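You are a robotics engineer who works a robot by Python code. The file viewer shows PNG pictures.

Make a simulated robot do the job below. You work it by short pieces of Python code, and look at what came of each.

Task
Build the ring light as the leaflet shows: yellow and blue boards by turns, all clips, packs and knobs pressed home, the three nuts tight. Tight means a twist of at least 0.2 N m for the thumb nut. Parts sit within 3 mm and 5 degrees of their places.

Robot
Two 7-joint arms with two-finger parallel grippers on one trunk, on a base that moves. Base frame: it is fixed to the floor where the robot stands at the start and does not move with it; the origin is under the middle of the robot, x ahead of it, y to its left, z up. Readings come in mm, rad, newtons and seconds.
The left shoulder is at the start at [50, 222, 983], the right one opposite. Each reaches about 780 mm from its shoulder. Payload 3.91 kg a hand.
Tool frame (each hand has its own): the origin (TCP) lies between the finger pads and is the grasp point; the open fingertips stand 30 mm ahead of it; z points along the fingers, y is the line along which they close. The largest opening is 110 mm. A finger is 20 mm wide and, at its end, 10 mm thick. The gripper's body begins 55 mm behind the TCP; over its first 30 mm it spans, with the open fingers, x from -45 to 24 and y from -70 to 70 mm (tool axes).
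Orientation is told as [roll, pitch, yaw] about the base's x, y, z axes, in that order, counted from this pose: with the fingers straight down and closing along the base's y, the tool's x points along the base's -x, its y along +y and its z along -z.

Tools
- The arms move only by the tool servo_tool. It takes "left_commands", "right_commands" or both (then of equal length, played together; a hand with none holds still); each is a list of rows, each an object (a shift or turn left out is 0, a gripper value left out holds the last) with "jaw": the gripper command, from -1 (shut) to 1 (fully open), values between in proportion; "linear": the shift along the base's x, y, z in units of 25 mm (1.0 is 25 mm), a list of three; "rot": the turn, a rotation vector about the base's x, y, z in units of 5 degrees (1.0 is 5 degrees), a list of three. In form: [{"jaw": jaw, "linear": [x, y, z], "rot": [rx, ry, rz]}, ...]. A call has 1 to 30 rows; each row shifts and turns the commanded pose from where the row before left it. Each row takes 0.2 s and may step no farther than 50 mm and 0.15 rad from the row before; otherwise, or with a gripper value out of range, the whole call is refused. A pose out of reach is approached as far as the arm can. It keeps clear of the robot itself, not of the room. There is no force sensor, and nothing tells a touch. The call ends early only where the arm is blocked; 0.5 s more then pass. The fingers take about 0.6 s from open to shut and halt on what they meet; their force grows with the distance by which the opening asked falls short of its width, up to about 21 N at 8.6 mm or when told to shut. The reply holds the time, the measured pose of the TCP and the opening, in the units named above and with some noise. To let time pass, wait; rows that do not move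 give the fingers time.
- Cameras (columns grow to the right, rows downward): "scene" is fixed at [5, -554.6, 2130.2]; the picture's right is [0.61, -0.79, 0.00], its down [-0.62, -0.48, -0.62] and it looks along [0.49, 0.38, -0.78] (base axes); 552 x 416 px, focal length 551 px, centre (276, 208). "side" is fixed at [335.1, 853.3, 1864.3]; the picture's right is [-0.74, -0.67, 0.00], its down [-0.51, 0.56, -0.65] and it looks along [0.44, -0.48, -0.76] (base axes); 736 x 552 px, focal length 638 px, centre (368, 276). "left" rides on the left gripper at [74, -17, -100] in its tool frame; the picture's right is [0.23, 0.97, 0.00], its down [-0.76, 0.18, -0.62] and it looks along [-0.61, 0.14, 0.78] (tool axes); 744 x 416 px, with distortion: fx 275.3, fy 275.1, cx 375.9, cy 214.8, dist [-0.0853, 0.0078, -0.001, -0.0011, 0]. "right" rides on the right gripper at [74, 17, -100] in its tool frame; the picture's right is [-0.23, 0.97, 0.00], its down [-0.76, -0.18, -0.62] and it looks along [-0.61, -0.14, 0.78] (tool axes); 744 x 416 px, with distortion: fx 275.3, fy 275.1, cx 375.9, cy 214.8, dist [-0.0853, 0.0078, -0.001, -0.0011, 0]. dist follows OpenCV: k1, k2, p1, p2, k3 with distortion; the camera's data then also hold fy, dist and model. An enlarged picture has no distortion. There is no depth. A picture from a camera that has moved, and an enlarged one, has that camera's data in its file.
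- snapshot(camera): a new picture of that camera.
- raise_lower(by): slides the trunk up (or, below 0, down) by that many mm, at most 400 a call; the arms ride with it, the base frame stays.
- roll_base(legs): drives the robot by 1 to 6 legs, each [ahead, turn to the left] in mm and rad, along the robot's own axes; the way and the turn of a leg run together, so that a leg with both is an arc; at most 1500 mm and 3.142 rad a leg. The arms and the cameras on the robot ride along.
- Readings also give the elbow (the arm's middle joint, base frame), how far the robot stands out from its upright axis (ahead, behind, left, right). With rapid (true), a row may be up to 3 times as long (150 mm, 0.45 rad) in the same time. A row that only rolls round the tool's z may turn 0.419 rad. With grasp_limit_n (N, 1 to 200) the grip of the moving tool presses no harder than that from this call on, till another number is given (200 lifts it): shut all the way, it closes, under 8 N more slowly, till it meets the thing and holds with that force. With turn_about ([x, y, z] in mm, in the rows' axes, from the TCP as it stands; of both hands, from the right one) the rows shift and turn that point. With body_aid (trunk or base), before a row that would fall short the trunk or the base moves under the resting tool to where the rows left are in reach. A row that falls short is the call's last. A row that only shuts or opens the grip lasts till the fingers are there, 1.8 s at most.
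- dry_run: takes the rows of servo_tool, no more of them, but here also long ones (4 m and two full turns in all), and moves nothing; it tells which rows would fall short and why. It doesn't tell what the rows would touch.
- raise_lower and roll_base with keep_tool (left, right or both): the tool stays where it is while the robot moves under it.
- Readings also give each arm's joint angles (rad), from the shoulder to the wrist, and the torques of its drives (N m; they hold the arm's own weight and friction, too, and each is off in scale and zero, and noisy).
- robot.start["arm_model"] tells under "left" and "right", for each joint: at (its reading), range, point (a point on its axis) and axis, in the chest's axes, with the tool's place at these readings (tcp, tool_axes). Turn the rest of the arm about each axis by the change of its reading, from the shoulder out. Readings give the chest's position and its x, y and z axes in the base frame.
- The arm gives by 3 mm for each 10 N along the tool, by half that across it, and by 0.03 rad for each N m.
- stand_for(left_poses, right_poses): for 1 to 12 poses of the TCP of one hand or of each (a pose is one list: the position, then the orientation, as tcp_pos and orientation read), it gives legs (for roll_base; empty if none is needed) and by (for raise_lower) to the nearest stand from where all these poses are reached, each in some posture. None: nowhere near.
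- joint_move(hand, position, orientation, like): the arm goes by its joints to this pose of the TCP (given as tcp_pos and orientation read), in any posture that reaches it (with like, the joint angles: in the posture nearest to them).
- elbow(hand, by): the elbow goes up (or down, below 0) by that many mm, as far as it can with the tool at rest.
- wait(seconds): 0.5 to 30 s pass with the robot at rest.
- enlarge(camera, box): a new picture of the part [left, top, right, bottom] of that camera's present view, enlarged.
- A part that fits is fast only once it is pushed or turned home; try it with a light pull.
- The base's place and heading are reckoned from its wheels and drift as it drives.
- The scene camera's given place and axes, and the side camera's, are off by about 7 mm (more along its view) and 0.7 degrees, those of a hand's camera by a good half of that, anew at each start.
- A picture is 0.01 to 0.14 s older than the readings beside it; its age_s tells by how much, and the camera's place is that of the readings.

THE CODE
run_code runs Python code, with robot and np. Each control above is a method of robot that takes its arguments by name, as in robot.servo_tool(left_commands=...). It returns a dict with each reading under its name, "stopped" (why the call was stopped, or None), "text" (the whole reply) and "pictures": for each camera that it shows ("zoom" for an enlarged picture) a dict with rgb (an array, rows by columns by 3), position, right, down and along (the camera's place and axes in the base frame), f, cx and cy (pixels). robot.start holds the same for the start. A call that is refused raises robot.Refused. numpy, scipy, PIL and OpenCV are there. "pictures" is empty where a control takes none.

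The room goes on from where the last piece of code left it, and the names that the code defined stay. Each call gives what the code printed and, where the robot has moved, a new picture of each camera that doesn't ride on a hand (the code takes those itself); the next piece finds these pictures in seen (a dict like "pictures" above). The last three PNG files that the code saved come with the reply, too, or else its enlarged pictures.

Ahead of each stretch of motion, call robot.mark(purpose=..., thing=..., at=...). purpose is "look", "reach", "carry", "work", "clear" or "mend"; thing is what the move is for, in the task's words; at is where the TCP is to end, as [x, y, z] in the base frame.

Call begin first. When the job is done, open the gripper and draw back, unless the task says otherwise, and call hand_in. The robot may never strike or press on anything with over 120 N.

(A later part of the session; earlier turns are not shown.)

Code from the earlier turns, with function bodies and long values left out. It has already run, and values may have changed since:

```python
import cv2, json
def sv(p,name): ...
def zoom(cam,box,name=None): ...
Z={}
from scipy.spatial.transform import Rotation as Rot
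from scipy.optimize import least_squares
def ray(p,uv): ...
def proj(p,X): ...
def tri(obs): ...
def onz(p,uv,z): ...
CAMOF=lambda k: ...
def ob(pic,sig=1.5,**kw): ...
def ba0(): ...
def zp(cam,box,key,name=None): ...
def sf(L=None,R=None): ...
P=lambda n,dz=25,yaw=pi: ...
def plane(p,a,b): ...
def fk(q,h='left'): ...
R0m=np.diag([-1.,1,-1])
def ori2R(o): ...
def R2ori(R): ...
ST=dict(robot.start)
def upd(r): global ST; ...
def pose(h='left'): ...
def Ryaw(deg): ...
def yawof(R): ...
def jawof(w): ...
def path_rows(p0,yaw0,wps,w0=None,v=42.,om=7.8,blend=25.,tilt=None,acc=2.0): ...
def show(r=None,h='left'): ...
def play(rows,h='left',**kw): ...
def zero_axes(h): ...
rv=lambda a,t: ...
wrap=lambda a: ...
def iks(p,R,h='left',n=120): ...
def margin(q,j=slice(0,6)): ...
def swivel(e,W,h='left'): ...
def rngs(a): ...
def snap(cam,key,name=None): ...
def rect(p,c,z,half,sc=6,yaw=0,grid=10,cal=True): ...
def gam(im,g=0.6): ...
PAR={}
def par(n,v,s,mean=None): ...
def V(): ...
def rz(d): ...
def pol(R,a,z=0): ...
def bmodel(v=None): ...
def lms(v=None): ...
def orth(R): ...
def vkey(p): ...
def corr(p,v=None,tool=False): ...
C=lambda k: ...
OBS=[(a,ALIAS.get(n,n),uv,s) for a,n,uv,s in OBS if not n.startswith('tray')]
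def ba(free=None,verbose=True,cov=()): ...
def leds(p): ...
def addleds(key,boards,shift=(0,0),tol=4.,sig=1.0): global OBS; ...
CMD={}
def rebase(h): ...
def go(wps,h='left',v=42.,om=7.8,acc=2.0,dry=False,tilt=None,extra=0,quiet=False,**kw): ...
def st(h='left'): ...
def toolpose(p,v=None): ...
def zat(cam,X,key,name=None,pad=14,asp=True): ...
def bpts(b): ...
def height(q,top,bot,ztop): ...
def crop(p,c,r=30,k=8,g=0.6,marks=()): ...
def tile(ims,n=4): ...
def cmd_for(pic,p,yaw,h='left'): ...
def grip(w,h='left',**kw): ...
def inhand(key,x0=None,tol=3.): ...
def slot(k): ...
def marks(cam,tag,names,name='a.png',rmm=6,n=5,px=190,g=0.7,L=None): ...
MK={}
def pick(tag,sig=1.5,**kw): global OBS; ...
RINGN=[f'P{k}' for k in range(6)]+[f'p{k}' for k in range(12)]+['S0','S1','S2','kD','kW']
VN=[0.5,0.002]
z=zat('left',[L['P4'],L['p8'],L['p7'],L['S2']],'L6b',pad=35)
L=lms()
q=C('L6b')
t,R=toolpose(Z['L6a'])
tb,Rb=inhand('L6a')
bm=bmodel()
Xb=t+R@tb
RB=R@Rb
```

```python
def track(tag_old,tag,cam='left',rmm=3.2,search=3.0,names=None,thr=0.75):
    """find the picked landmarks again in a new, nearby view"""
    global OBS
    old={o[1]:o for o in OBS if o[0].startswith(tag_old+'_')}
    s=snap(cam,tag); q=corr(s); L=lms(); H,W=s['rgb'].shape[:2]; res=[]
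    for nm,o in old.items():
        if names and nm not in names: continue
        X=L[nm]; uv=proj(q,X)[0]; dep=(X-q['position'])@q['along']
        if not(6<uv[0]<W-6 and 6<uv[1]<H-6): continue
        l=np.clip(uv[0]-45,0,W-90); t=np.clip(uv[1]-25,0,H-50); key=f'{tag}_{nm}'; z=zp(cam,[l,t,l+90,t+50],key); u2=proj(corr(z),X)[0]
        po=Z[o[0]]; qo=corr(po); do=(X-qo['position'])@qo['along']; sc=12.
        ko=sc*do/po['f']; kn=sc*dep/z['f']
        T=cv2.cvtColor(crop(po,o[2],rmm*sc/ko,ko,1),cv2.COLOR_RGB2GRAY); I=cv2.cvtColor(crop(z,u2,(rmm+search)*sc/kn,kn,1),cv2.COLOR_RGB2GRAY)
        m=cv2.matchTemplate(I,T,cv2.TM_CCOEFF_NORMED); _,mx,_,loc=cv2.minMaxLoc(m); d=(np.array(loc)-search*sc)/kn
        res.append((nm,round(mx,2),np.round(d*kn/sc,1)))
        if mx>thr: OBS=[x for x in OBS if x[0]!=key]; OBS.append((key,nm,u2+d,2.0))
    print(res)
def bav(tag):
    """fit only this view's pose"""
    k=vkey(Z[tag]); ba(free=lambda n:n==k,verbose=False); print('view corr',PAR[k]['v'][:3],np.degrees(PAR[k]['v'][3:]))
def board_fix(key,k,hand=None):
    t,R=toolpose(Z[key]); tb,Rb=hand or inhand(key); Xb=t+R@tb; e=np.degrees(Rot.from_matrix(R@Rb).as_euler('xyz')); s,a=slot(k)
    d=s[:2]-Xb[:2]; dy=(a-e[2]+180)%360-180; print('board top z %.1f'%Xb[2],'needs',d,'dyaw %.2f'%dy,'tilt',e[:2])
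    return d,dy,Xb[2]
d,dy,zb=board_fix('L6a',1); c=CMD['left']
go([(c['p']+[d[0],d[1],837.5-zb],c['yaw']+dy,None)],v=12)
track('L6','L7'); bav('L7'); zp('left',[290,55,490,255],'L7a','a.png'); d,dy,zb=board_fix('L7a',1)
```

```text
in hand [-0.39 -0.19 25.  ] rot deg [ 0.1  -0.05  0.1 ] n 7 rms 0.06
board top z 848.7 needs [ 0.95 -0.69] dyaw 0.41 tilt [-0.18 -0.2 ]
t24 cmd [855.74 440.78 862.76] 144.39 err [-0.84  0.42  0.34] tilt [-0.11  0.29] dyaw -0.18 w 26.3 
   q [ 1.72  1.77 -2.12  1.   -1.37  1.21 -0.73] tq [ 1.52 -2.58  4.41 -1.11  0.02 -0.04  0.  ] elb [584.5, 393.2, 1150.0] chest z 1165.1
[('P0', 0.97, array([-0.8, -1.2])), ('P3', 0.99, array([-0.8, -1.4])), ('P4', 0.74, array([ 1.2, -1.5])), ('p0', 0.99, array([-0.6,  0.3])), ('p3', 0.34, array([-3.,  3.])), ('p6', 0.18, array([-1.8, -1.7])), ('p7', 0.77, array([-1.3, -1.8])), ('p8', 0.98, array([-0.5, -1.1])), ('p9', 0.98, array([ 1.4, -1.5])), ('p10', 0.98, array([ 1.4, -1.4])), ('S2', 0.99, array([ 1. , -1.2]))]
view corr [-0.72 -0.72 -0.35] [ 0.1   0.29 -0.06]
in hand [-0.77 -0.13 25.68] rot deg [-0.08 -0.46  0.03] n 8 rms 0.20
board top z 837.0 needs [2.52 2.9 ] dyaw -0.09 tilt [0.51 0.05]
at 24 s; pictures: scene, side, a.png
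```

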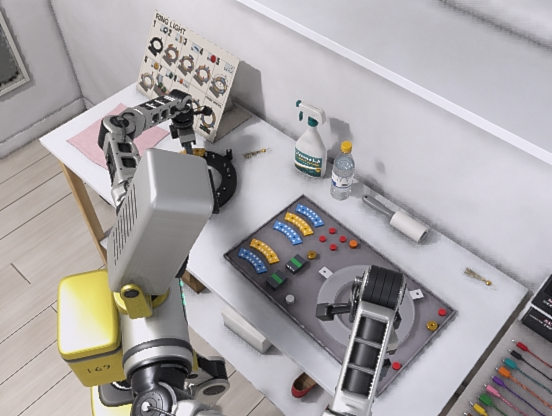

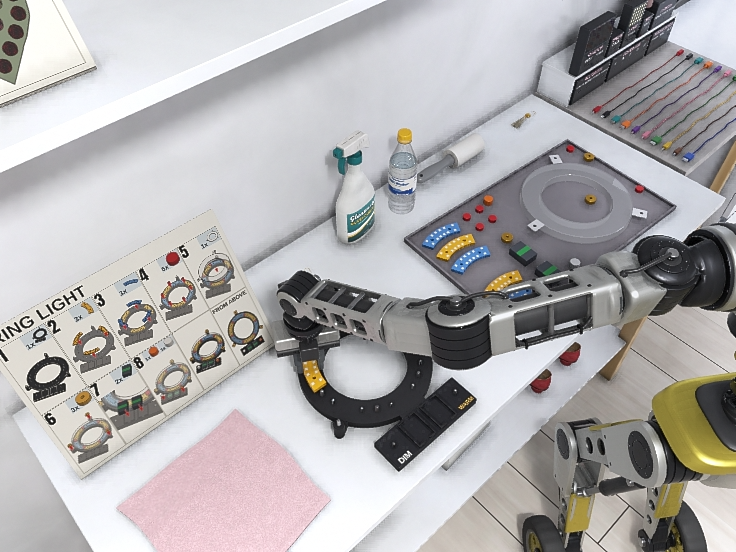

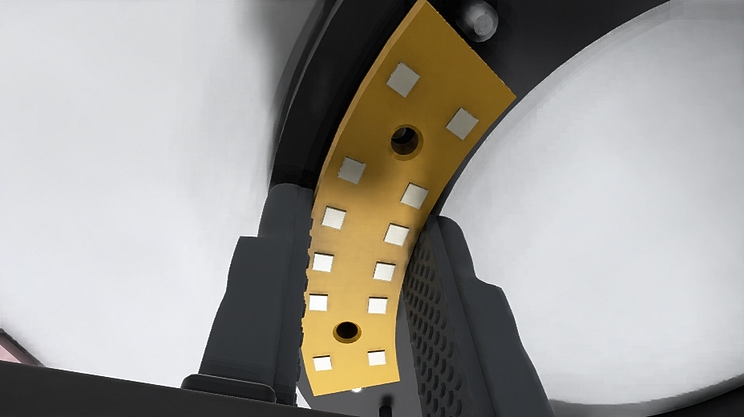

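```python
for k in Z:
    if k.startswith('L6') or k.startswith('L7'): print(k,Z[k]['position'],Z[k]['along']*100,Z[k]['right']*100,Z[k]['age_s'])
print(ST['time_s'])
```

```text
L6 [924.4 413.9 974. ] [-56.76  24.31 -78.66] [-39.27 -91.97  -0.08] 0.046
L6a [924.4 413.9 974. ] [-56.76  24.31 -78.66] [-39.27 -91.97  -0.08] 0.046
L6_P0 [924.4 413.9 974. ] [-56.76  24.31 -78.66] [-39.27 -91.97  -0.08] 0.046
L6_P1 [924.4 413.9 974. ] [-56.76  24.31 -78.66] [-39.27 -91.97  -0.08] 0.046
L6_P3 [924.4 413.9 974. ] [-56.76  24.31 -78.66] [-39.27 -91.97  -0.08] 0.046
L6_P4 [924.4 413.9 974. ] [-56.76  24.31 -78.66] [-39.27 -91.97  -0.08] 0.046
L6_p0 [924.4 413.9 974. ] [-56.76  24.31 -78.66] [-39.27 -91.97  -0.08] 0.046
L6_p1 [924.4 413.9 974. ] [-56.76  24.31 -78.66] [-39.27 -91.97  -0.08] 0.046
L6_p2 [924.4 413.9 974. ] [-56.76  24.31 -78.66] [-39.27 -91.97  -0.08] 0.046
L6_p3 [924.4 413.9 974. ] [-56.76  24.31 -78.66] [-39.27 -91.97  -0.08] 0.046
L6_p6 [924.4 413.9 974. ] [-56.76  24.31 -78.66] [-39.27 -91.97  -0.08] 0.046
L6_p7 [924.4 413.9 974. ] [-56.76  24.31 -78.66] [-39.27 -91.97  -0.08] 0.046
L6_p8 [924.4 413.9 974. ] [-56.76  24.31 -78.66] [-39.27 -91.97  -0.08] 0.046
L6_p9 [924.4 413.9 974. ] [-56.76  24.31 -78.66] [-39.27 -91.97  -0.08] 0.046
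L6_p10 [924.4 413.9 974. ] [-56.76  24.31 -78.66] [-39.27 -91.97  -0.08] 0.046
L6_S2 [924.4 413.9 974. ] [-56.76  24.31 -78.66] [-39.27 -91.97  -0.08] 0.046
L6b [924.4 413.9 974. ] [-56.76  24.31 -78.66] [-39.27 -91.97  -0.08] 0.046
L7 [924.4 411.  963. ] [-57.07  23.95 -78.55] [-38.57 -92.26  -0.1 ] 0.042
L7_P0 [924.4 411.  963. ] [-57.07  23.95 -78.55] [-38.57 -92.26  -0.1 ] 0.042
L7_P3 [924.4 411.  963. ] [-57.07  23.95 -78.55] [-38.57 -92.26  -0.1 ] 0.042
L7_P4 [924.4 411.  963. ] [-57.07  23.95 -78.55] [-38.57 -92.26  -0.1 ] 0.042
L7_p0 [924.4 411.  963. ] [-57.07  23.95 -78.55] [-38.57 -92.26  -0.1 ] 0.042
L7_p3 [924.4 411.  963. ] [-57.07  23.95 -78.55] [-38.57 -92.26  -0.1 ] 0.042
L7_p6 [924.4 411.  963. ] [-57.07  23.95 -78.55] [-38.57 -92.26  -0.1 ] 0.042
L7_p7 [924.4 411.  963. ] [-57.07  23.95 -78.55] [-38.57 -92.26  -0.1 ] 0.042
L7_p8 [924.4 411.  963. ] [-57.07  23.95 -78.55] [-38.57 -92.26  -0.1 ] 0.042
L7_p9 [924.4 411.  963. ] [-57.07  23.95 -78.55] [-38.57 -92.26  -0.1 ] 0.042
L7_p10 [924.4 411.  963. ] [-57.07  23.95 -78.55] [-38.57 -92.26  -0.1 ] 0.042
L7_S2 [924.4 411.  963. ] [-57.07  23.95 -78.55] [-38.57 -92.26  -0.1 ] 0.042
L7a [924.4 411.  963. ] [-57.07  23.95 -78.55] [-38.57 -92.26  -0.1 ] 0.042
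24.4
at 24 s; pictures: none, as the robot has not moved
```

```python
OBS=[o for o in OBS if not(o[0].startswith('L7_') or o[0].startswith('L6_'))]
PAR.pop(vkey(Z['L7']))
def remontage(tag,names,name,rmm=5,n=5,px=190,g=0.7):
    L=lms(); ims=[];out={}
    for nm in names:
        key=f'{tag}_{nm}'; z=Z[key]; q=corr(z); X=L[nm]; dep=(X-q['position'])@q['along']; u2=proj(q,X)[0]; r=rmm*z['f']/dep; k=px/2/r
        im=crop(z,u2,r,k,g,marks=[u2])[:px-2,:px-2].copy(); cv2.putText(im,nm,(2,12),0,.45,(0,255,0),1); ims.append(im); out[nm]=(key,u2,k)
    sv(tile(ims,n),name); MK[tag]=(out,px,n)
_marks=marks
def marks(cam,tag,names,*a,**k):
    assert not any(o[0].startswith(tag+'_') for o in OBS),'tag in use'
    return _marks(cam,tag,names,*a,**k)
remontage('L6',['P0','P3','P4','p0','p3','p6','p7','p8','p9','p10','S2'],'a.png')
remontage('L7',['P0','P3','P4','p0','p3','p6','p7','p8','p9','p10','S2'],'b.png')
```

```text
at 24 s; pictures: a.png, b.png
```

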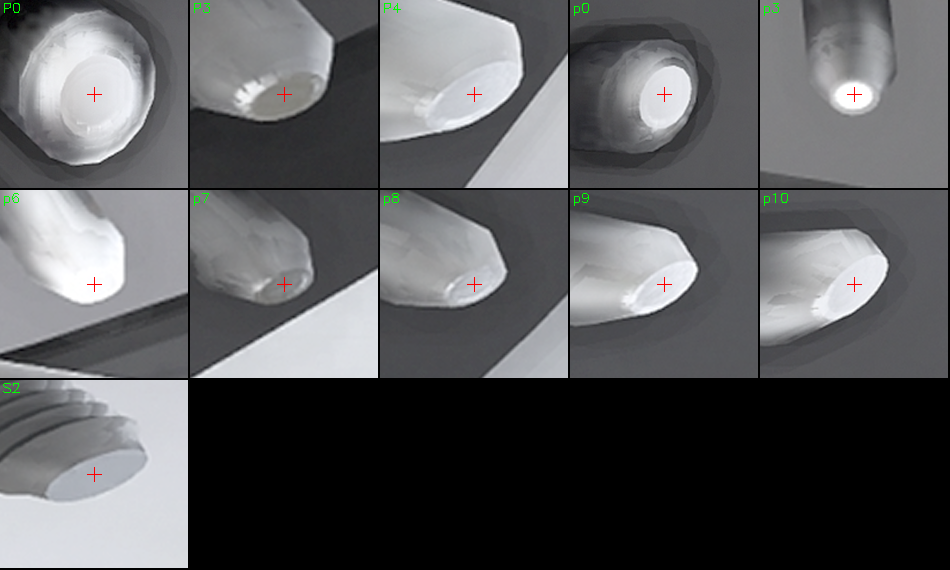

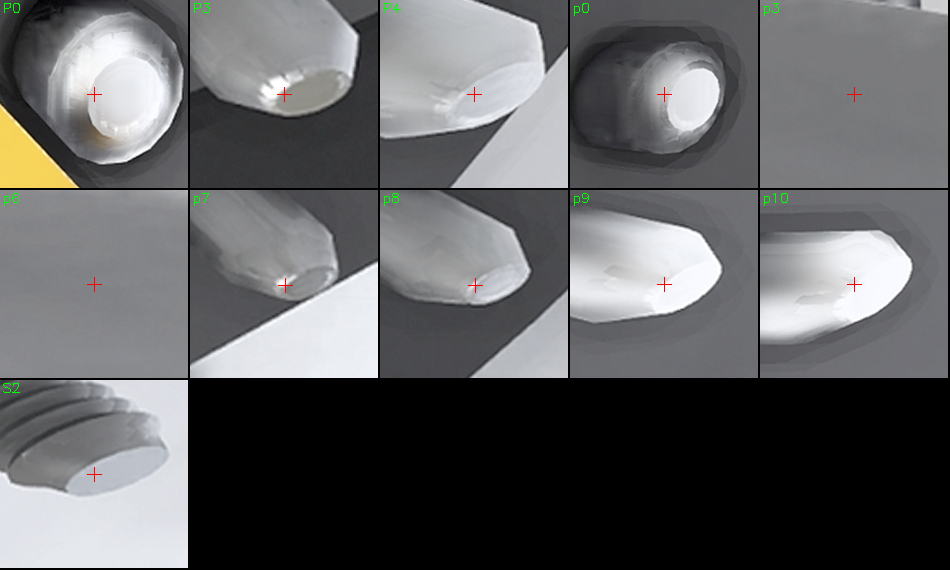

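```python
pick('L6',P0=(96,96),P3=(285,96),P4=(474,94),p0=(665,96),p3=(854,97),p6=(94,286),p7=(284,286),p8=(475,286),p9=(666,286),p10=(856,286),S2=(97,475))
pick('L7',P0=(127,97),P3=(311,92),P4=(498,90),p0=(694,100),p7=(311,282),p8=(499,284),p9=(690,285),p10=(879,286),S2=(118,471))
VN=[0.8,0.002]
for n in PAR:
    if n.startswith('view'): PAR[n]['s']=np.array([VN[0]]*3+[VN[1]]*3)
def leds(p):
    im=cv2.GaussianBlur(p['rgb'],(0,0),0.8).astype(float); mx=im.max(2);mn=im.min(2); sat=(mx-mn)/(mx+1)
    m=((sat<0.33)&(mx>70)).astype(np.uint8); m=cv2.morphologyEx(m,cv2.MORPH_OPEN,np.ones((3,3)))
    n,lab,st_,cen=cv2.connectedComponentsWithStats(m); out=[]
    for i in range(1,n):
        x,y,w,h,a=st_[i]
        if a<20 or a>9000 or x==0 or y==0 or x+w>=m.shape[1] or y+h>=m.shape[0]: continue
        mi=(lab==i).astype(np.uint8); ring=(cv2.dilate(mi,np.ones((9,9)))>0)&~(cv2.dilate(mi,np.ones((5,5)))>0)
        if (sat[ring]>0.38).mean()<0.9: continue
        med=np.median(mn[mi>0]); k=(mi>0)&(mn>0.68*med); yy,xx=np.nonzero(k)
        out.append([xx.mean()+.5,yy.mean()+.5,a])
    return np.array(out).reshape(-1,3)
ba(cov=['cam_left','ring','ringshape','bshape',vkey(Z['L6']),vkey(Z['L7'])])
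for k in('L5a','L6a','L7a'): inhand(k)
d,dy,zb=board_fix('L7a',1); print(toolpose(Z['L7a'])[0],CMD['left'],toolpose(Z['L6a'])[0])
```

```text
it 2 rms 0.24 bad [] fing [-0.4  0.7 -0.5  0.7  0.1  0.1 -0.2 -0.4  0.5 -0.6  0.1 -0.4  1.  -1.4 -0.5  0.5  0.4 -0.7  0.3  0.4]
cam_left [-4.98  3.71  6.84 -0.13 -0.03  0.13] +- [0.19 0.22 0.35 0.07 0.07 0.06]
ring [792.99 356.99  -6.02] +- [0.47 0.5  0.09]
ringshape [106.1  831.77 828.79 147.99 850.83  15.  ] +- [0.23 0.58 0.58 0.34 0.58 0.02]
bshape [812.91   8.01   3.2    9.5   20.5    0.72] +- [0.62 0.02 0.02 0.03 0.04 0.2 ]
view_left_924.4_413.9_974.0 [-0.79 -0.72 -0.1   0.02  0.1  -0.04] +- [0.5  0.54 0.47 0.07 0.07 0.07]
view_left_924.4_411.0_963.0 [ 0.36  0.85  0.19 -0.    0.01 -0.02] +- [0.5  0.54 0.49 0.09 0.07 0.07]
in hand [-0.15 -0.26 24.72] rot deg [ 0.07 -0.13  0.12] n 10 rms 0.16
in hand [-0.1  -0.32 24.42] rot deg [ 0.11 -0.09  0.05] n 11 rms 0.19
in hand [-0.12 -0.32 24.46] rot deg [ 0.04 -0.11  0.04] n 11 rms 0.20
in hand [-0.12 -0.32 24.46] rot deg [ 0.04 -0.11  0.04] n 11 rms 0.20
board top z 838.4 needs [-0.11  1.13] dyaw -0.09 tilt [-0.13 -0.16]
[855.29 441.36 862.85] {'p': array([855.74, 440.78, 862.76]), 'yaw': np.float64(144.39468664123393), 'w': 0} [854.39 443.2  873.55]
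at 24 s; pictures: none, as the robot has not moved
```

```python
c=CMD['left']; p=c['p']+[d[0],d[1]*0.9,0]
go([(p+[0,0,-1],c['yaw']+dy,None,2),(p+[0,0,825.6-zb],c['yaw']+dy,None,5)],acc=1.0)
zp('left',[290,55,490,255],'L8a','a.png'); track('L7','L8'); bav('L8'); board_fix('L8a',1)
```

```text
t26 cmd [855.64 441.8  849.98] 144.30 err [0.86 0.7  1.82] tilt [-0.11  0.29] dyaw -0.09 w 26.3 
   q [ 1.71  1.75 -2.18  0.97 -1.31  1.16 -0.75] tq [ 0.67 -2.55  3.77 -0.96  0.09 -0.02  0.01] elb [586.4, 390.8, 1148.5] chest z 1165.1
[('P0', 0.9, array([ 0.5, -0.4])), ('P3', 0.99, array([0.8, 0.2])), ('p0', 0.99, array([ 0.5, -0.3])), ('p7', 0.81, array([ 0. , -0.7])), ('p8', 0.64, array([1., 0.]))]
view corr [-0.09  0.64  0.31] [-0.02 -0.03  0.03]
in hand [-0.1  -0.32 24.43] rot deg [ 0.06 -0.07  0.04] n 11 rms 0.22
board top z 826.7 needs [-0.73  0.11] dyaw -0.10 tilt [-0.26 -0.1 ]
at 26 s; pictures: scene, side, a.png
```

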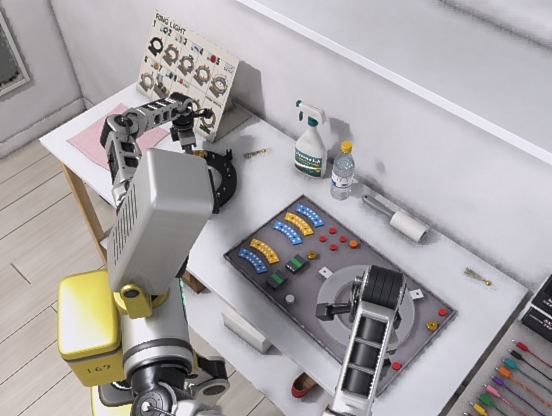

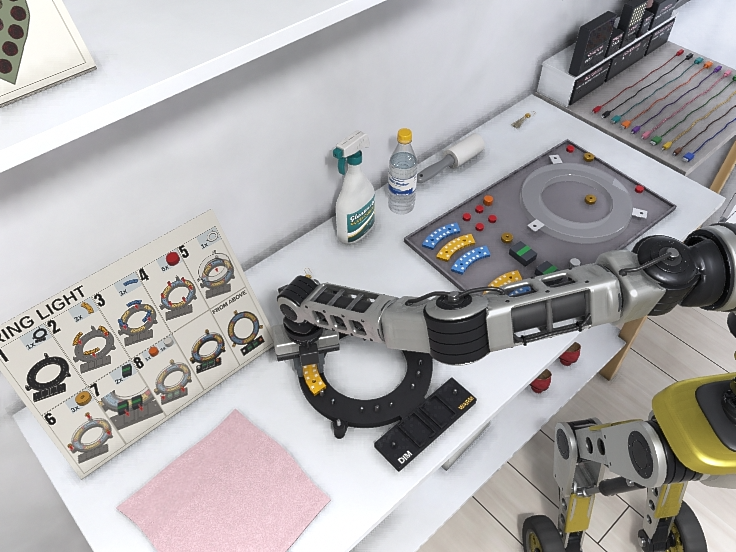

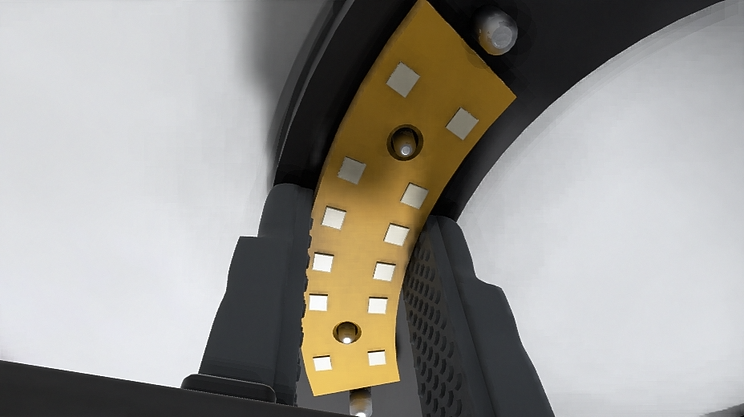

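```python
def here(h='left'): return CMD[h]['p'].copy(),CMD[h]['yaw']
def dirv(a,b):
    d=np.array(b[:2],float)-np.array(a[:2],float); n=np.linalg.norm(d); return np.r_[d/n,0],n
def transit(dst,yaw,w=None,zt=895.,h='left',up=22.,dn=22.,vz=22.,vend=14.,**kw):
    """straight up, over in an arc with the turn on the way, straight down"""
    p,y=here(h); dst=np.array(dst,float); u,n=dirv(p,dst); k=min(45,n/4); wps=[]
    z1=min(zt,p[2]+up); z2=min(zt,dst[2]+dn); w0=CMD[h]['w'] if w is not None else None
    wps.append(([p[0],p[1],z1],y,w0,vz))
    wps.append((np.r_[(p+u*k)[:2],zt],y+(yaw-y)*k/n,w0))
    wps.append((np.r_[(dst-u*k)[:2],zt],yaw-(yaw-y)*k/n*0.5,w))
    wps.append(([dst[0],dst[1],z2],yaw,w,30))
    if z2>dst[2]+.1: wps.append((dst,yaw,w,vend))
    return go(wps,h=h,acc=1.6,**kw)
def fetch_board(b,flip,k,name,yaw_place):
    B=PAR[b]['v']; ZG=PAR['bshape']['v'][0]-7+31.2; dst=[B[0],B[1],ZG]
    robot.mark(purpose='reach',thing=name,at=list(map(float,dst)))
    transit(dst,B[2]+(270 if flip else 90),w=36,up=34,dn=30)
    grip(0)
    assert 25<ST['left_grip_width']<28
    s,a=slot(k); robot.mark(purpose='carry',thing=name,at=[float(s[0]),float(s[1]),850.])
    yp=yaw_place+((a+(270 if flip else 90)-yaw_place+180)%360-180)
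    transit([s[0],s[1],866],yp,up=30,dn=20)
p,y=here(); go([(p+[-0.3,0,-1.7],y,None,4)],acc=.5)
robot.mark(purpose='clear',thing='first yellow board',at=list(map(float,p+[0,0,34])))
grip(35)
zp('left',[290,55,490,255],'L9a','b.png')
fetch_board('B5',False,3,'second yellow board',264)
zp('left',[290,55,490,255],'L10a'); inhand('L10a'); marks('left','L10',RINGN,rmm=5); sv(Z['L10'],'c.png')
```

```text
t26 cmd [855.34 441.8  848.28] 144.30 err [0.16 0.7  1.02] tilt [-0.11  0.29] dyaw -0.09 w 26.3 
   q [ 1.71  1.75 -2.19  0.97 -1.3   1.16 -0.76] tq [ 0.64 -2.85  3.6  -1.05  0.16 -0.1  -0.06] elb [591.2, 389.0, 1146.7] chest z 1165.1
t27 cmd [855.34 441.8  848.28] 144.30 err [0.16 0.6  0.92] tilt [-0.11  0.17] dyaw -0.09 w 34.5 
   q [ 1.71  1.75 -2.19  0.97 -1.3   1.16 -0.76] tq [ 1.39 -2.09  3.9  -1.15 -0.03 -0.03  0.03] elb [591.2, 389.0, 1146.7] chest z 1165.1
t31 cmd [712.12  15.54 837.11] 80.85 err [ 0.08 -1.44  6.89] tilt [-0.29  0.29] dyaw -0.00 w 35.2 
   q [ 1.48  1.24 -1.96  2.06 -1.84  1.17 -0.16] tq [ 4.59 -0.45  1.85  0.82  0.01 -0.45 -0.06] elb [693.7, 281.5, 1149.5] chest z 1168.1
t31 cmd [712.12  15.54 837.11] 80.85 err [ 1.28 -4.14  6.19] tilt [-0.11  0.29] dyaw -0.00 w 0.0 
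   q [ 1.48  1.23 -1.96  2.05 -1.83  1.17 -0.16] tq [ 4.31 -0.34  1.64  0.41  0.17  0.06 -0.03] elb [694.0, 279.1, 1149.2] chest z 1167.9
Traceback (most recent call last):
  File "code42", line 28, in <module>
    fetch_board('B5',False,3,'second yellow board',264)
    ~~~~~~~~~~~^^^^^^^^^^^^^^^^^^^^^^^^^^^^^^^^^^^^^^^^
  File "code42", line 20, in fetch_board
    assert 25<ST['left_grip_width']<28
           ^^^^^^^^^^^^^^^^^^^^^^^^^^^
AssertionError
at 31 s; pictures: scene, side, b.png
```

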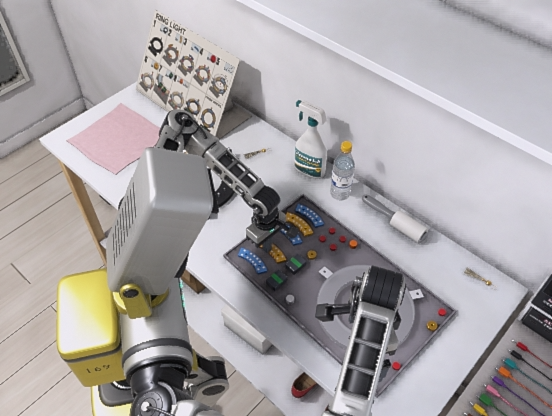

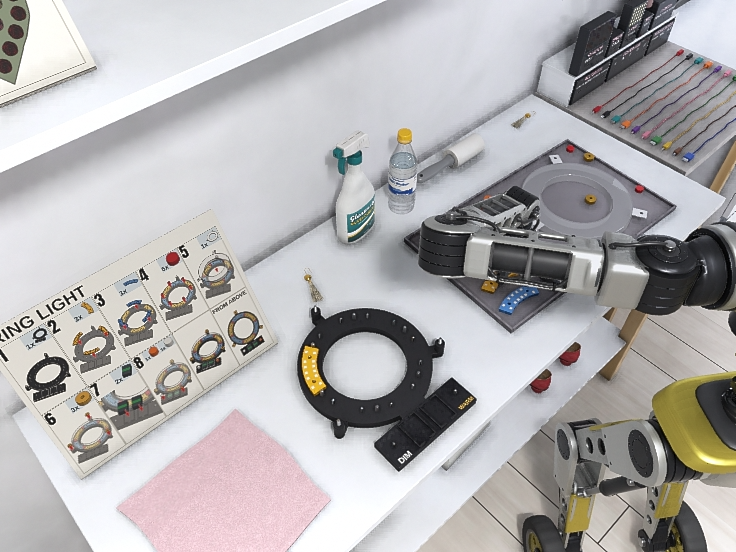

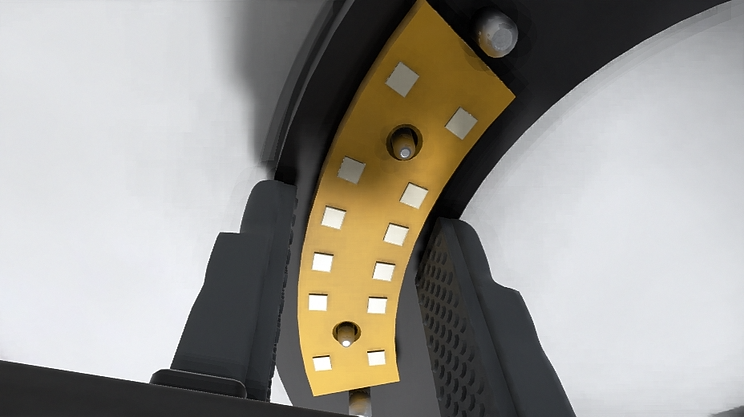

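```python
snap('left','L10','a.png'); zp('left',[290,55,490,255],'L10a','b.png'); zp('scene',[215,185,345,300],'scene_m','c.png')
print(PAR['B5']['v'],PAR['B6']['v'],toolpose(Z['L10'])[0])
```

```text
[712.12  15.54  -9.15] [665.62  23.06  -9.22] [714.2   12.47 844.12]
at 31 s; pictures: a.png, b.png, c.png
```

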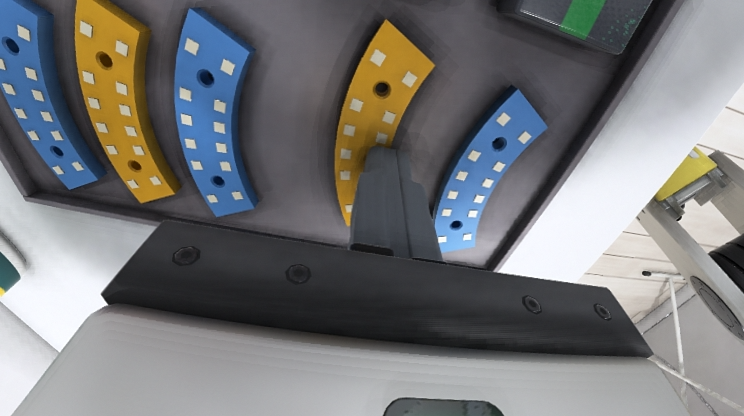

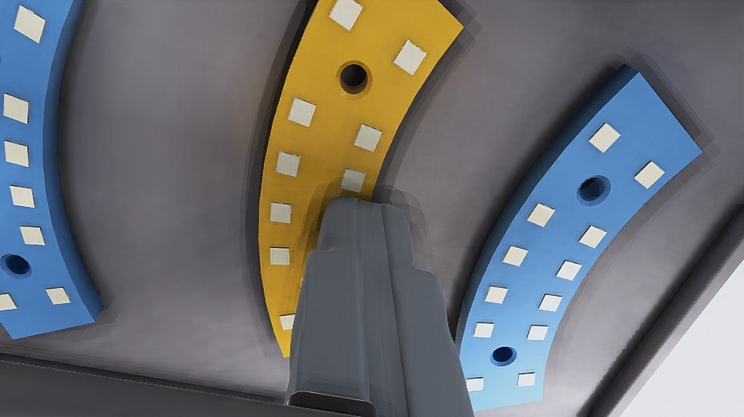

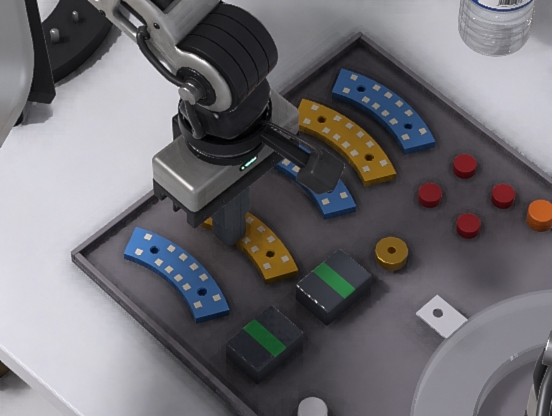

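```python
def refind(key,b_old,b_new,rng=20,colour=None):
    """a board that has moved: search its pose, then add its LEDs"""
    q=C(key); d=leds(Z[key]); z=PAR['bshape']['v'][0]+.7; Y=np.array([onz(q,u[:2],z)[:2] for u in d]); bm=bmodel()[:12]; b=PAR[b_old]['v']; best=(-1,)
    for dy in np.arange(-12,13,1.):
        M=(bm@rz(b[2]+dy).T)[:,:2]
        for y in Y:
            for m in M:
                c=y-m
                if np.linalg.norm(c-b[:2])>rng: continue
                e=np.linalg.norm((M+c)[:,None]-Y[None],axis=2).min(1); sc=np.maximum(0,1-(e/1.5)**2).sum()
                if sc>best[0]: best=(sc,c,b[2]+dy)
    print('refind',best); par(b_new,[*best[1],best[2]],[10,10,5]); addleds(key,[b_new],tol=2.5)
refind('L10a','B5','B7'); addleds('L10a',['B3','B6'],tol=3); ba(free=lambda n:n in('B7',vkey(Z['L10a'])),cov=['B7'])
b=PAR['B7']['v']; p,y=here()
robot.mark(purpose='mend',thing='second yellow board',at=[float(b[0]),float(b[1]),858.])
go([(p+[0,0,16],y,0,8),([b[0],b[1],858],b[2]+90,36,6)],acc=1)
snap('left','L11'); zp('left',[290,55,490,255],'L11a','b.png')
refind('L11a','B7','B8'); addleds('L11a',['B3','B6'],tol=3); ba(free=lambda n:n in('B8',vkey(Z['L11a'])),cov=['B8']); print(toolpose(Z['L11a'])[0])
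```

```text
refind (np.float64(6.912213239522571), array([725.91,   2.25]), np.float64(-8.151776093119139))
L10a 22 found 7 matched; mean offset [ 0.   -0.06]
L10a 22 found 15 matched; mean offset [0.01 0.37]
it 1 rms 0.26 bad [] fing [-0.4  0.7 -0.5  0.7  0.1  0.1 -0.2 -0.4  0.5 -0.6  0.1 -0.4  1.  -1.4 -0.5  0.5  0.4 -0.7  0.3  0.4]
B7 [725.79   1.93  -7.59] +- [0.13 0.11 0.28]
t33 cmd [725.79   1.93 858.  ] 82.41 err [0.21 0.07 1.3 ] tilt [0.06 0.23] dyaw -0.07 w 36.5 
   q [ 1.56  1.2  -1.97  2.01 -1.76  1.2  -0.17] tq [ 8.02 -0.32  4.83  1.19  0.05  0.04  0.03] elb [695.0, 268.2, 1157.3] chest z 1167.0
refind (np.float64(11.913730740615033), array([722.82,   4.38]), np.float64(-7.591676783034006))
L11a 28 found 12 matched; mean offset [0.02 0.01]
L11a 28 found 16 matched; mean offset [-1.64  0.75]
it 1 rms 0.26 bad [] fing [-0.4  0.7 -0.5  0.7  0.1  0.1 -0.2 -0.4  0.5 -0.6  0.1 -0.4  1.  -1.4 -0.5  0.5  0.4 -0.7  0.3  0.4]
B8 [724.48   3.57  -7.66] +- [0.12 0.12 0.2 ]
[726.23   1.5  858.82]
at 33 s; pictures: scene, side, b.png
```

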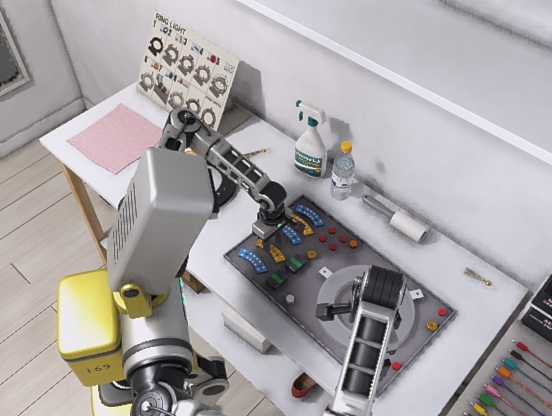

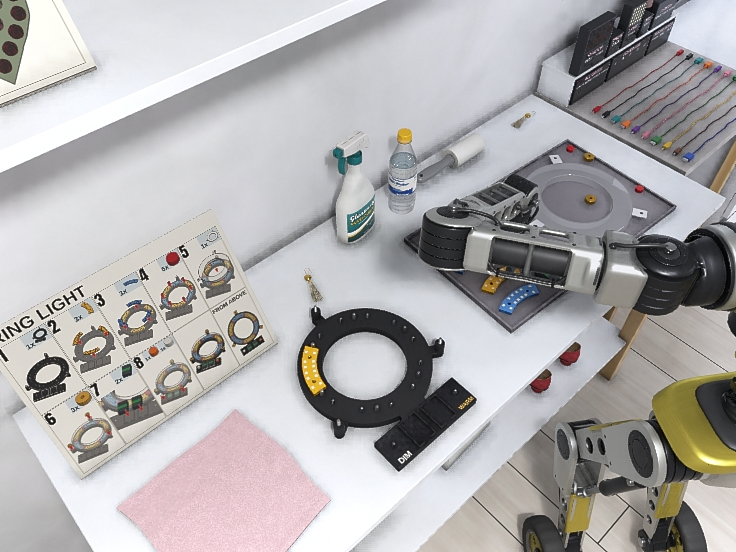

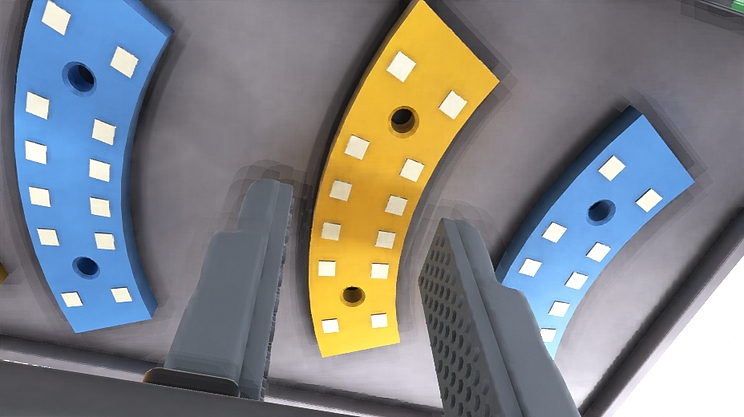

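```python
def transit(dst,yaw,w=None,zt=902.,h='left',up=22.,vz=18.,**kw):
    """straight up, over in an arc with the turn on the way, easing down to a stop above the target"""
    p,y=here(h); dst=np.array(dst,float); u,n=dirv(p,dst); k=min(40,n/4); wps=[]; zt=max(zt,dst[2]); w0=CMD[h]['w'] if w is not None else None
    if up>0: wps.append(([p[0],p[1],min(zt,p[2]+up)],y,w0,vz))
    wps.append((np.r_[(p+u*k)[:2],zt],y+(yaw-y)*k/n,w0,30))
    wps.append((np.r_[(dst-u*k)[:2],zt],yaw-(yaw-y)*k/n*0.5,w))
    wps.append(([dst[0],dst[1],dst[2]+0.6*(zt-dst[2])],yaw,w,22))
    if zt>dst[2]+1: wps.append((dst,yaw,w,12))
    return go(wps,h=h,acc=1.6,**kw)
def take_board(key,b,flip,k,name,yaw_place,tag):
    B=PAR[b]['v']; p,y=cmd_for(Z[key],[B[0],B[1],PAR['bshape']['v'][0]-7+31.3],B[2]+(270 if flip else 90))
    robot.mark(purpose='reach',thing=name,at=list(map(float,p)))
    go([(p+[0,0,13],y,None,8),(p,y,None,9)],acc=1)
    assert abs(ST['left_tcp_pos'][2]-p[2])<3.5
    grip(0)
    assert 25<ST['left_grip_width']<28
    s,a=slot(k); robot.mark(purpose='carry',thing=name,at=[float(s[0]),float(s[1]),850.])
    yp=yaw_place+((a+(270 if flip else 90)-yaw_place+180)%360-180)
    transit([s[0],s[1],866],yp,up=30)
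    zp('left',[290,55,490,255],tag+'a'); inhand(tag+'a'); marks('left',tag,RINGN,rmm=5); sv(Z[tag],'c.png')
take_board('L11a','B8',False,3,'second yellow board',264,'L12')
```

```text
t34 cmd [724.04   4.01 836.39] 82.55 err [-0.84  0.59  0.21] tilt [0.17 0.11] dyaw -0.21 w 36.5 
   q [ 1.5   1.19 -1.99  1.99 -1.8   1.14 -0.16] tq [ 8.61  0.11  4.7   1.11 -0.1  -0.15  0.05] elb [701.5, 264.7, 1150.4] chest z 1167.0
t35 cmd [724.04   4.01 836.39] 82.55 err [ 0.96 -0.21 -0.19] tilt [0.17 0.23] dyaw -0.21 w 26.3 
   q [ 1.5   1.19 -1.99  1.98 -1.8   1.14 -0.16] tq [ 8.13 -0.19  5.03  1.01  0.03 -0.02  0.01] elb [701.2, 266.5, 1148.4] chest z 1167.0
t41 cmd [687.48 368.11 866.  ] 263.98 err [ 0.62 -1.21  0.3 ] tilt [0.11 0.  ] dyaw 0.16 w 26.3 
   q [ 1.73  2.38 -1.98  1.95 -1.79  1.34  1.78] tq [-4.57 -1.31  5.74  1.21  0.02  0.02 -0.02] elb [419.5, 437.1, 1128.2] chest z 1165.6
in hand [ 0.53 -0.25 23.79] rot deg [ 0.1  -0.48  0.18] n 12 rms 0.53
L12 ['P0', 'P2', 'P3', 'P5', 'p0', 'p1', 'p2', 'p4', 'p5', 'p6', 'p11', 'S0', 'kW']
at 41 s; pictures: scene, side, a.png, c.png
```

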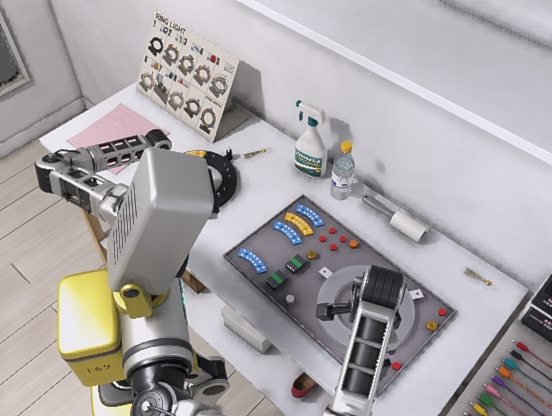

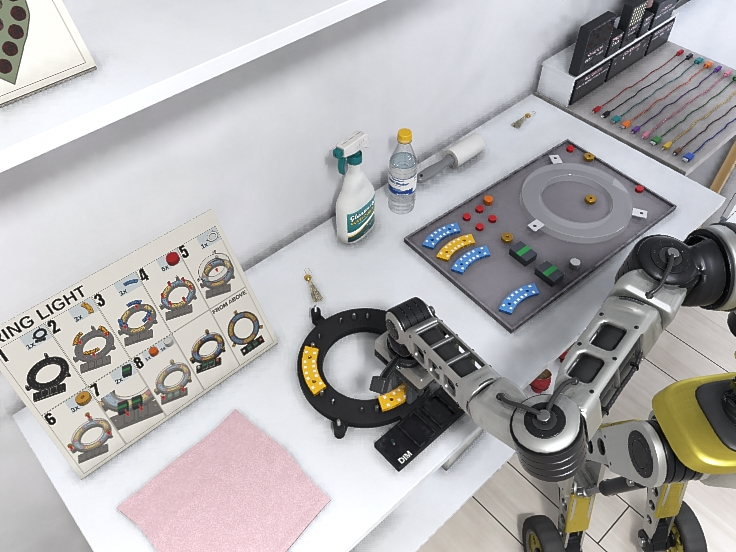

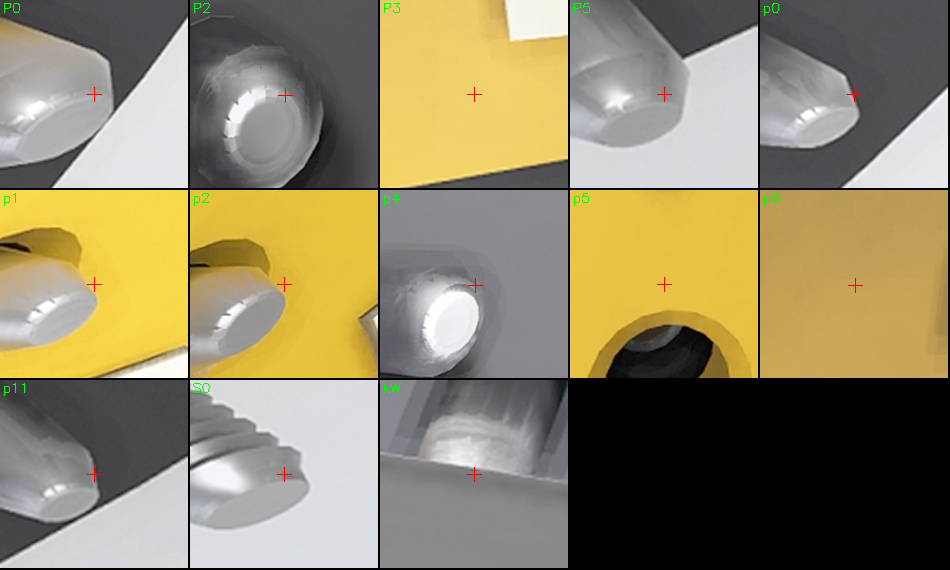

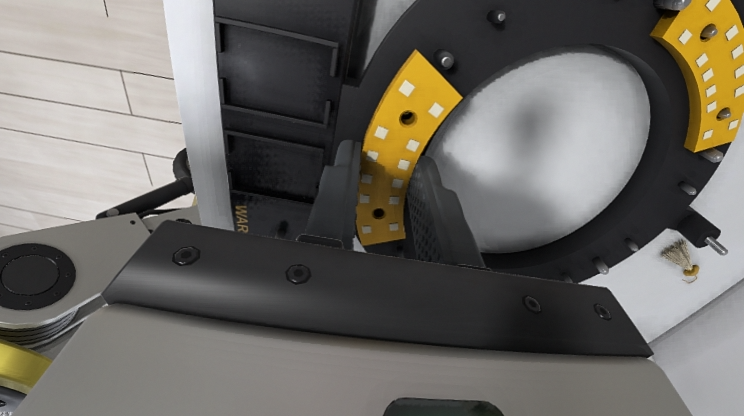

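```python
pick('L12',P0=(65,126),P2=(269,133),P5=(644,128),p0=(829,125),p1=(69,318),p2=(254,320),p4=(455,317),p11=(72,505),S0=(260,504))
def newQ(k): s,a=slot(k); par(f'Q{k}',[s[0],s[1],a,825.3],[2,2,2,3])
newQ(1); bav('L12'); zp('left',[620,0,744,160],'L12b'); addleds('L12b',['Q1'])
ba(cov=['cam_left','ring','ringshape','bshape','Q1',vkey(Z['L12'])])
def inhand(key,tol=3.,tilt_sd=0.35):
    p=Z[key]; q=corr(p,None,True); d=leds(p); bm=bmodel()[:12]; best=None
    for sgn in (1,-1):
        Rb=R0m.T@rz(-90*sgn); X=bm@Rb.T+[0,0,24.]; m=[]
        for u,v_,a in d:
            Y=onz(q,(u,v_),X[0,2]); e=np.linalg.norm(X[:,:2]-Y[:2],axis=1); j=e.argmin()
            if e[j]<tol: m.append((j,u,v_))
        if len(m)<5: continue
        m=np.array(m); j=m[:,0].astype(int)
        f=lambda x:np.r_[(proj(q,bm[j]@(Rot.from_rotvec(x[3:]).as_matrix()@Rb).T+x[:3])-m[:,1:]).ravel(),np.degrees(x[3:5])/tilt_sd*.3]
        s=least_squares(f,[0,0,24,0,0,0],loss='cauchy',f_scale=0.4); e=np.median(abs(s.fun)); sc=len(m)-5*e
        if best is None or sc>best[0]: best=(sc,s.x,Rb,len(m),e)
    _,x,Rb,n,e=best; print('in hand',x[:3],'rot deg',np.degrees(x[3:]),'n',n,'med %.2f'%e)
    return x[:3],Rot.from_rotvec(x[3:]).as_matrix()@Rb
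d,dy,zb=board_fix('L12a',3)
```

```text
view corr [ 0.55  1.24 -0.64] [ 0.12 -0.03  0.01]
L12b 13 found 11 matched; mean offset [-0.15 -0.5 ]
it 3 rms 0.28 bad [] fing [-0.6  0.7 -0.4  0.7  0.2  0.1 -0.3 -0.4  0.6 -0.6  0.1 -0.4  0.9 -1.4 -0.6  0.6  0.3 -0.7  0.2  0.4]
cam_left [-4.97  3.8   6.78 -0.1  -0.03  0.14] +- [0.17 0.2  0.34 0.06 0.06 0.05]
ring [792.87 356.63  -6.02] +- [0.34 0.36 0.07]
ringshape [106.06 832.07 829.06 147.9  851.14  15.  ] +- [0.18 0.47 0.47 0.3  0.48 0.02]
bshape [813.25   8.01   3.2    9.5   20.49   0.72] +- [0.52 0.02 0.02 0.02 0.04 0.2 ]
Q1 [855.54 441.91  54.04 825.25] +- [0.73 0.41 0.14 0.69]
view_left_677.3_442.0_966.0 [ 0.45  0.93 -0.57  0.08 -0.05  0.01] +- [0.44 0.45 0.42 0.07 0.08 0.05]
in hand [ 0.73 -0.34 23.36] rot deg [ 0.09 -0.17  0.13] n 12 med 0.08
board top z 842.1 needs [ 0.35 -0.5 ] dyaw 0.04 tilt [0.19 0.05]
at 41 s; pictures: 197_zoom.png
```

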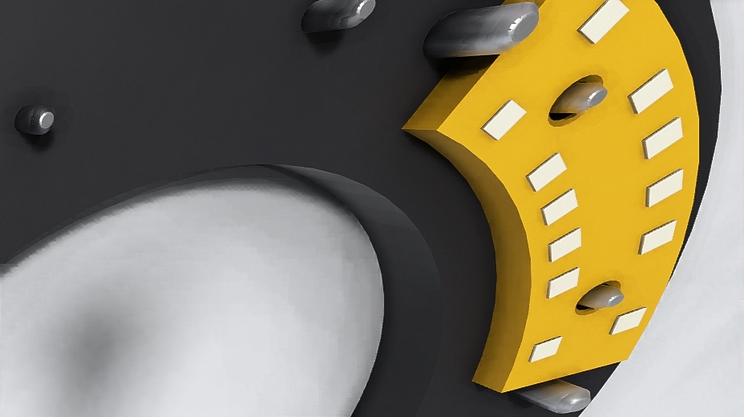

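```python
def lower_board(d,dy,zb,tag):
    c=CMD['left']; p=c['p']+[d[0],d[1],0]
    go([(p+[0,0,-3],c['yaw']+dy,None,2.5),(p+[0,0,825.0-zb],c['yaw']+dy,None,5)],acc=1.0)
    zp('left',[290,55,490,255],tag+'a','b.png'); inhand(tag+'a')
lower_board(d,dy,zb,'L13')
```

```text
t42 cmd [687.82 367.62 848.86] 264.02 err [-0.72  0.28  1.44] tilt [0.11 0.  ] dyaw 0.23 w 26.3 
   q [ 1.74  2.37 -2.04  1.93 -1.81  1.29  1.78] tq [-3.61 -2.34  5.09  1.6  -0.11 -0.04  0.02] elb [417.6, 433.4, 1121.5] chest z 1165.6
in hand [ 0.72 -0.33 23.4 ] rot deg [ 0.05 -0.2   0.15] n 12 med 0.07
at 42 s; pictures: scene, side, b.png
```

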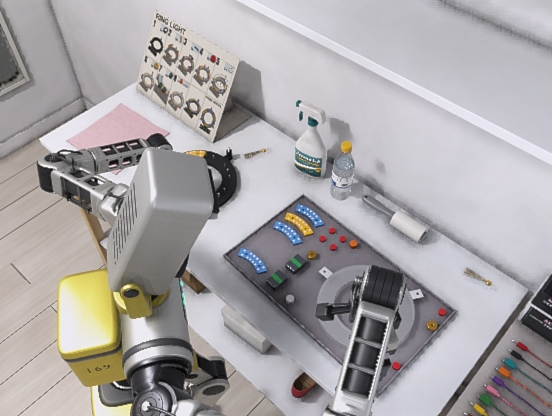

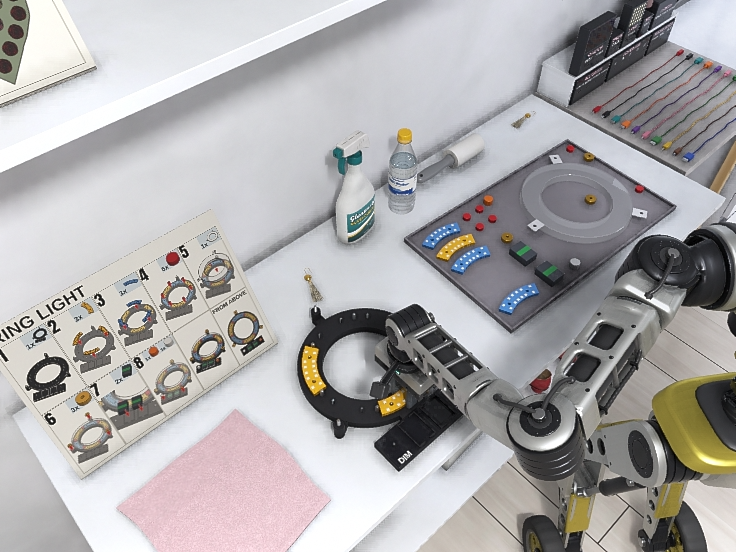

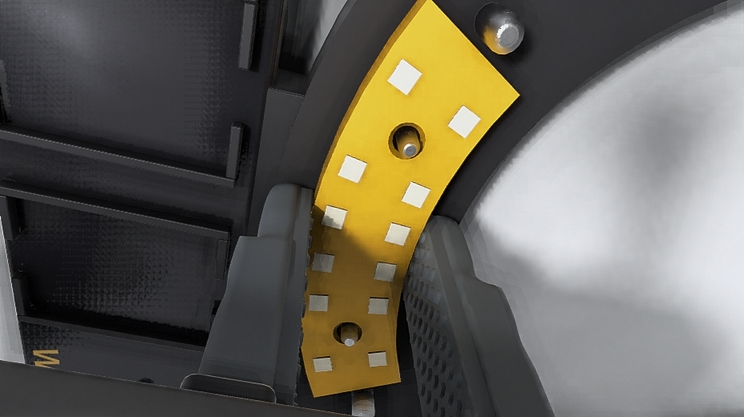

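```python
def release_board(name):
    p,y=here(); robot.mark(purpose='clear',thing=name,at=list(map(float,p+[0,0,34]))); grip(35)
def hover_board(b,flip,name,tag,others):
    B=PAR[b]['v']; robot.mark(purpose='reach',thing=name,at=[float(B[0]),float(B[1]),837.])
    transit([B[0],B[1],857],B[2]+(270 if flip else 90),w=36,up=32)
    snap('left',tag); zp('left',[290,55,490,255],tag+'a','b.png'); addleds(tag+'a',[b]+others,tol=5); bav(tag)
    t,R=toolpose(Z[tag]); print('tool-board',t[:2]-B[:2],t[2],yawof(R)-B[2])
zp('left',[190,0,390,240],'L13b')
release_board('second yellow board')
hover_board('B2',True,'third yellow board','L14',['B1','B3'])
zp('left',[150,170,420,260],'L14b'); sv(Z['L14'],'c.png')
```

```text
t43 cmd [687.82 367.62 848.86] 264.02 err [-0.62  0.18  1.54] tilt [0.11 0.  ] dyaw 0.23 w 34.4 
   q [ 1.74  2.37 -2.04  1.93 -1.81  1.29  1.78] tq [-4.26 -2.18  5.19  1.   -0.02  0.02  0.01] elb [417.6, 433.4, 1121.5] chest z 1165.6
t47 cmd [851.08  -6.99 857.  ] 260.86 err [-0.68 -1.11  0.5 ] tilt [0.11 0.29] dyaw -0.15 w 35.6 
   q [ 1.61  1.03 -2.03  1.47 -1.51  1.16  2.53] tq [11.66 -0.3   4.73  0.14 -0.04  0.04  0.07] elb [716.6, 222.4, 1161.5] chest z 1165.2
L14a 27 found 27 matched; mean offset [-0.1 -2.2]
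view corr [ 0.11  1.39 -1.12] [ 0.1  -0.    0.02]
tool-board [-0.28  0.19] 857.9278271409831 -90.16770895865302
at 47 s; pictures: scene, side, b.png, c.png
```

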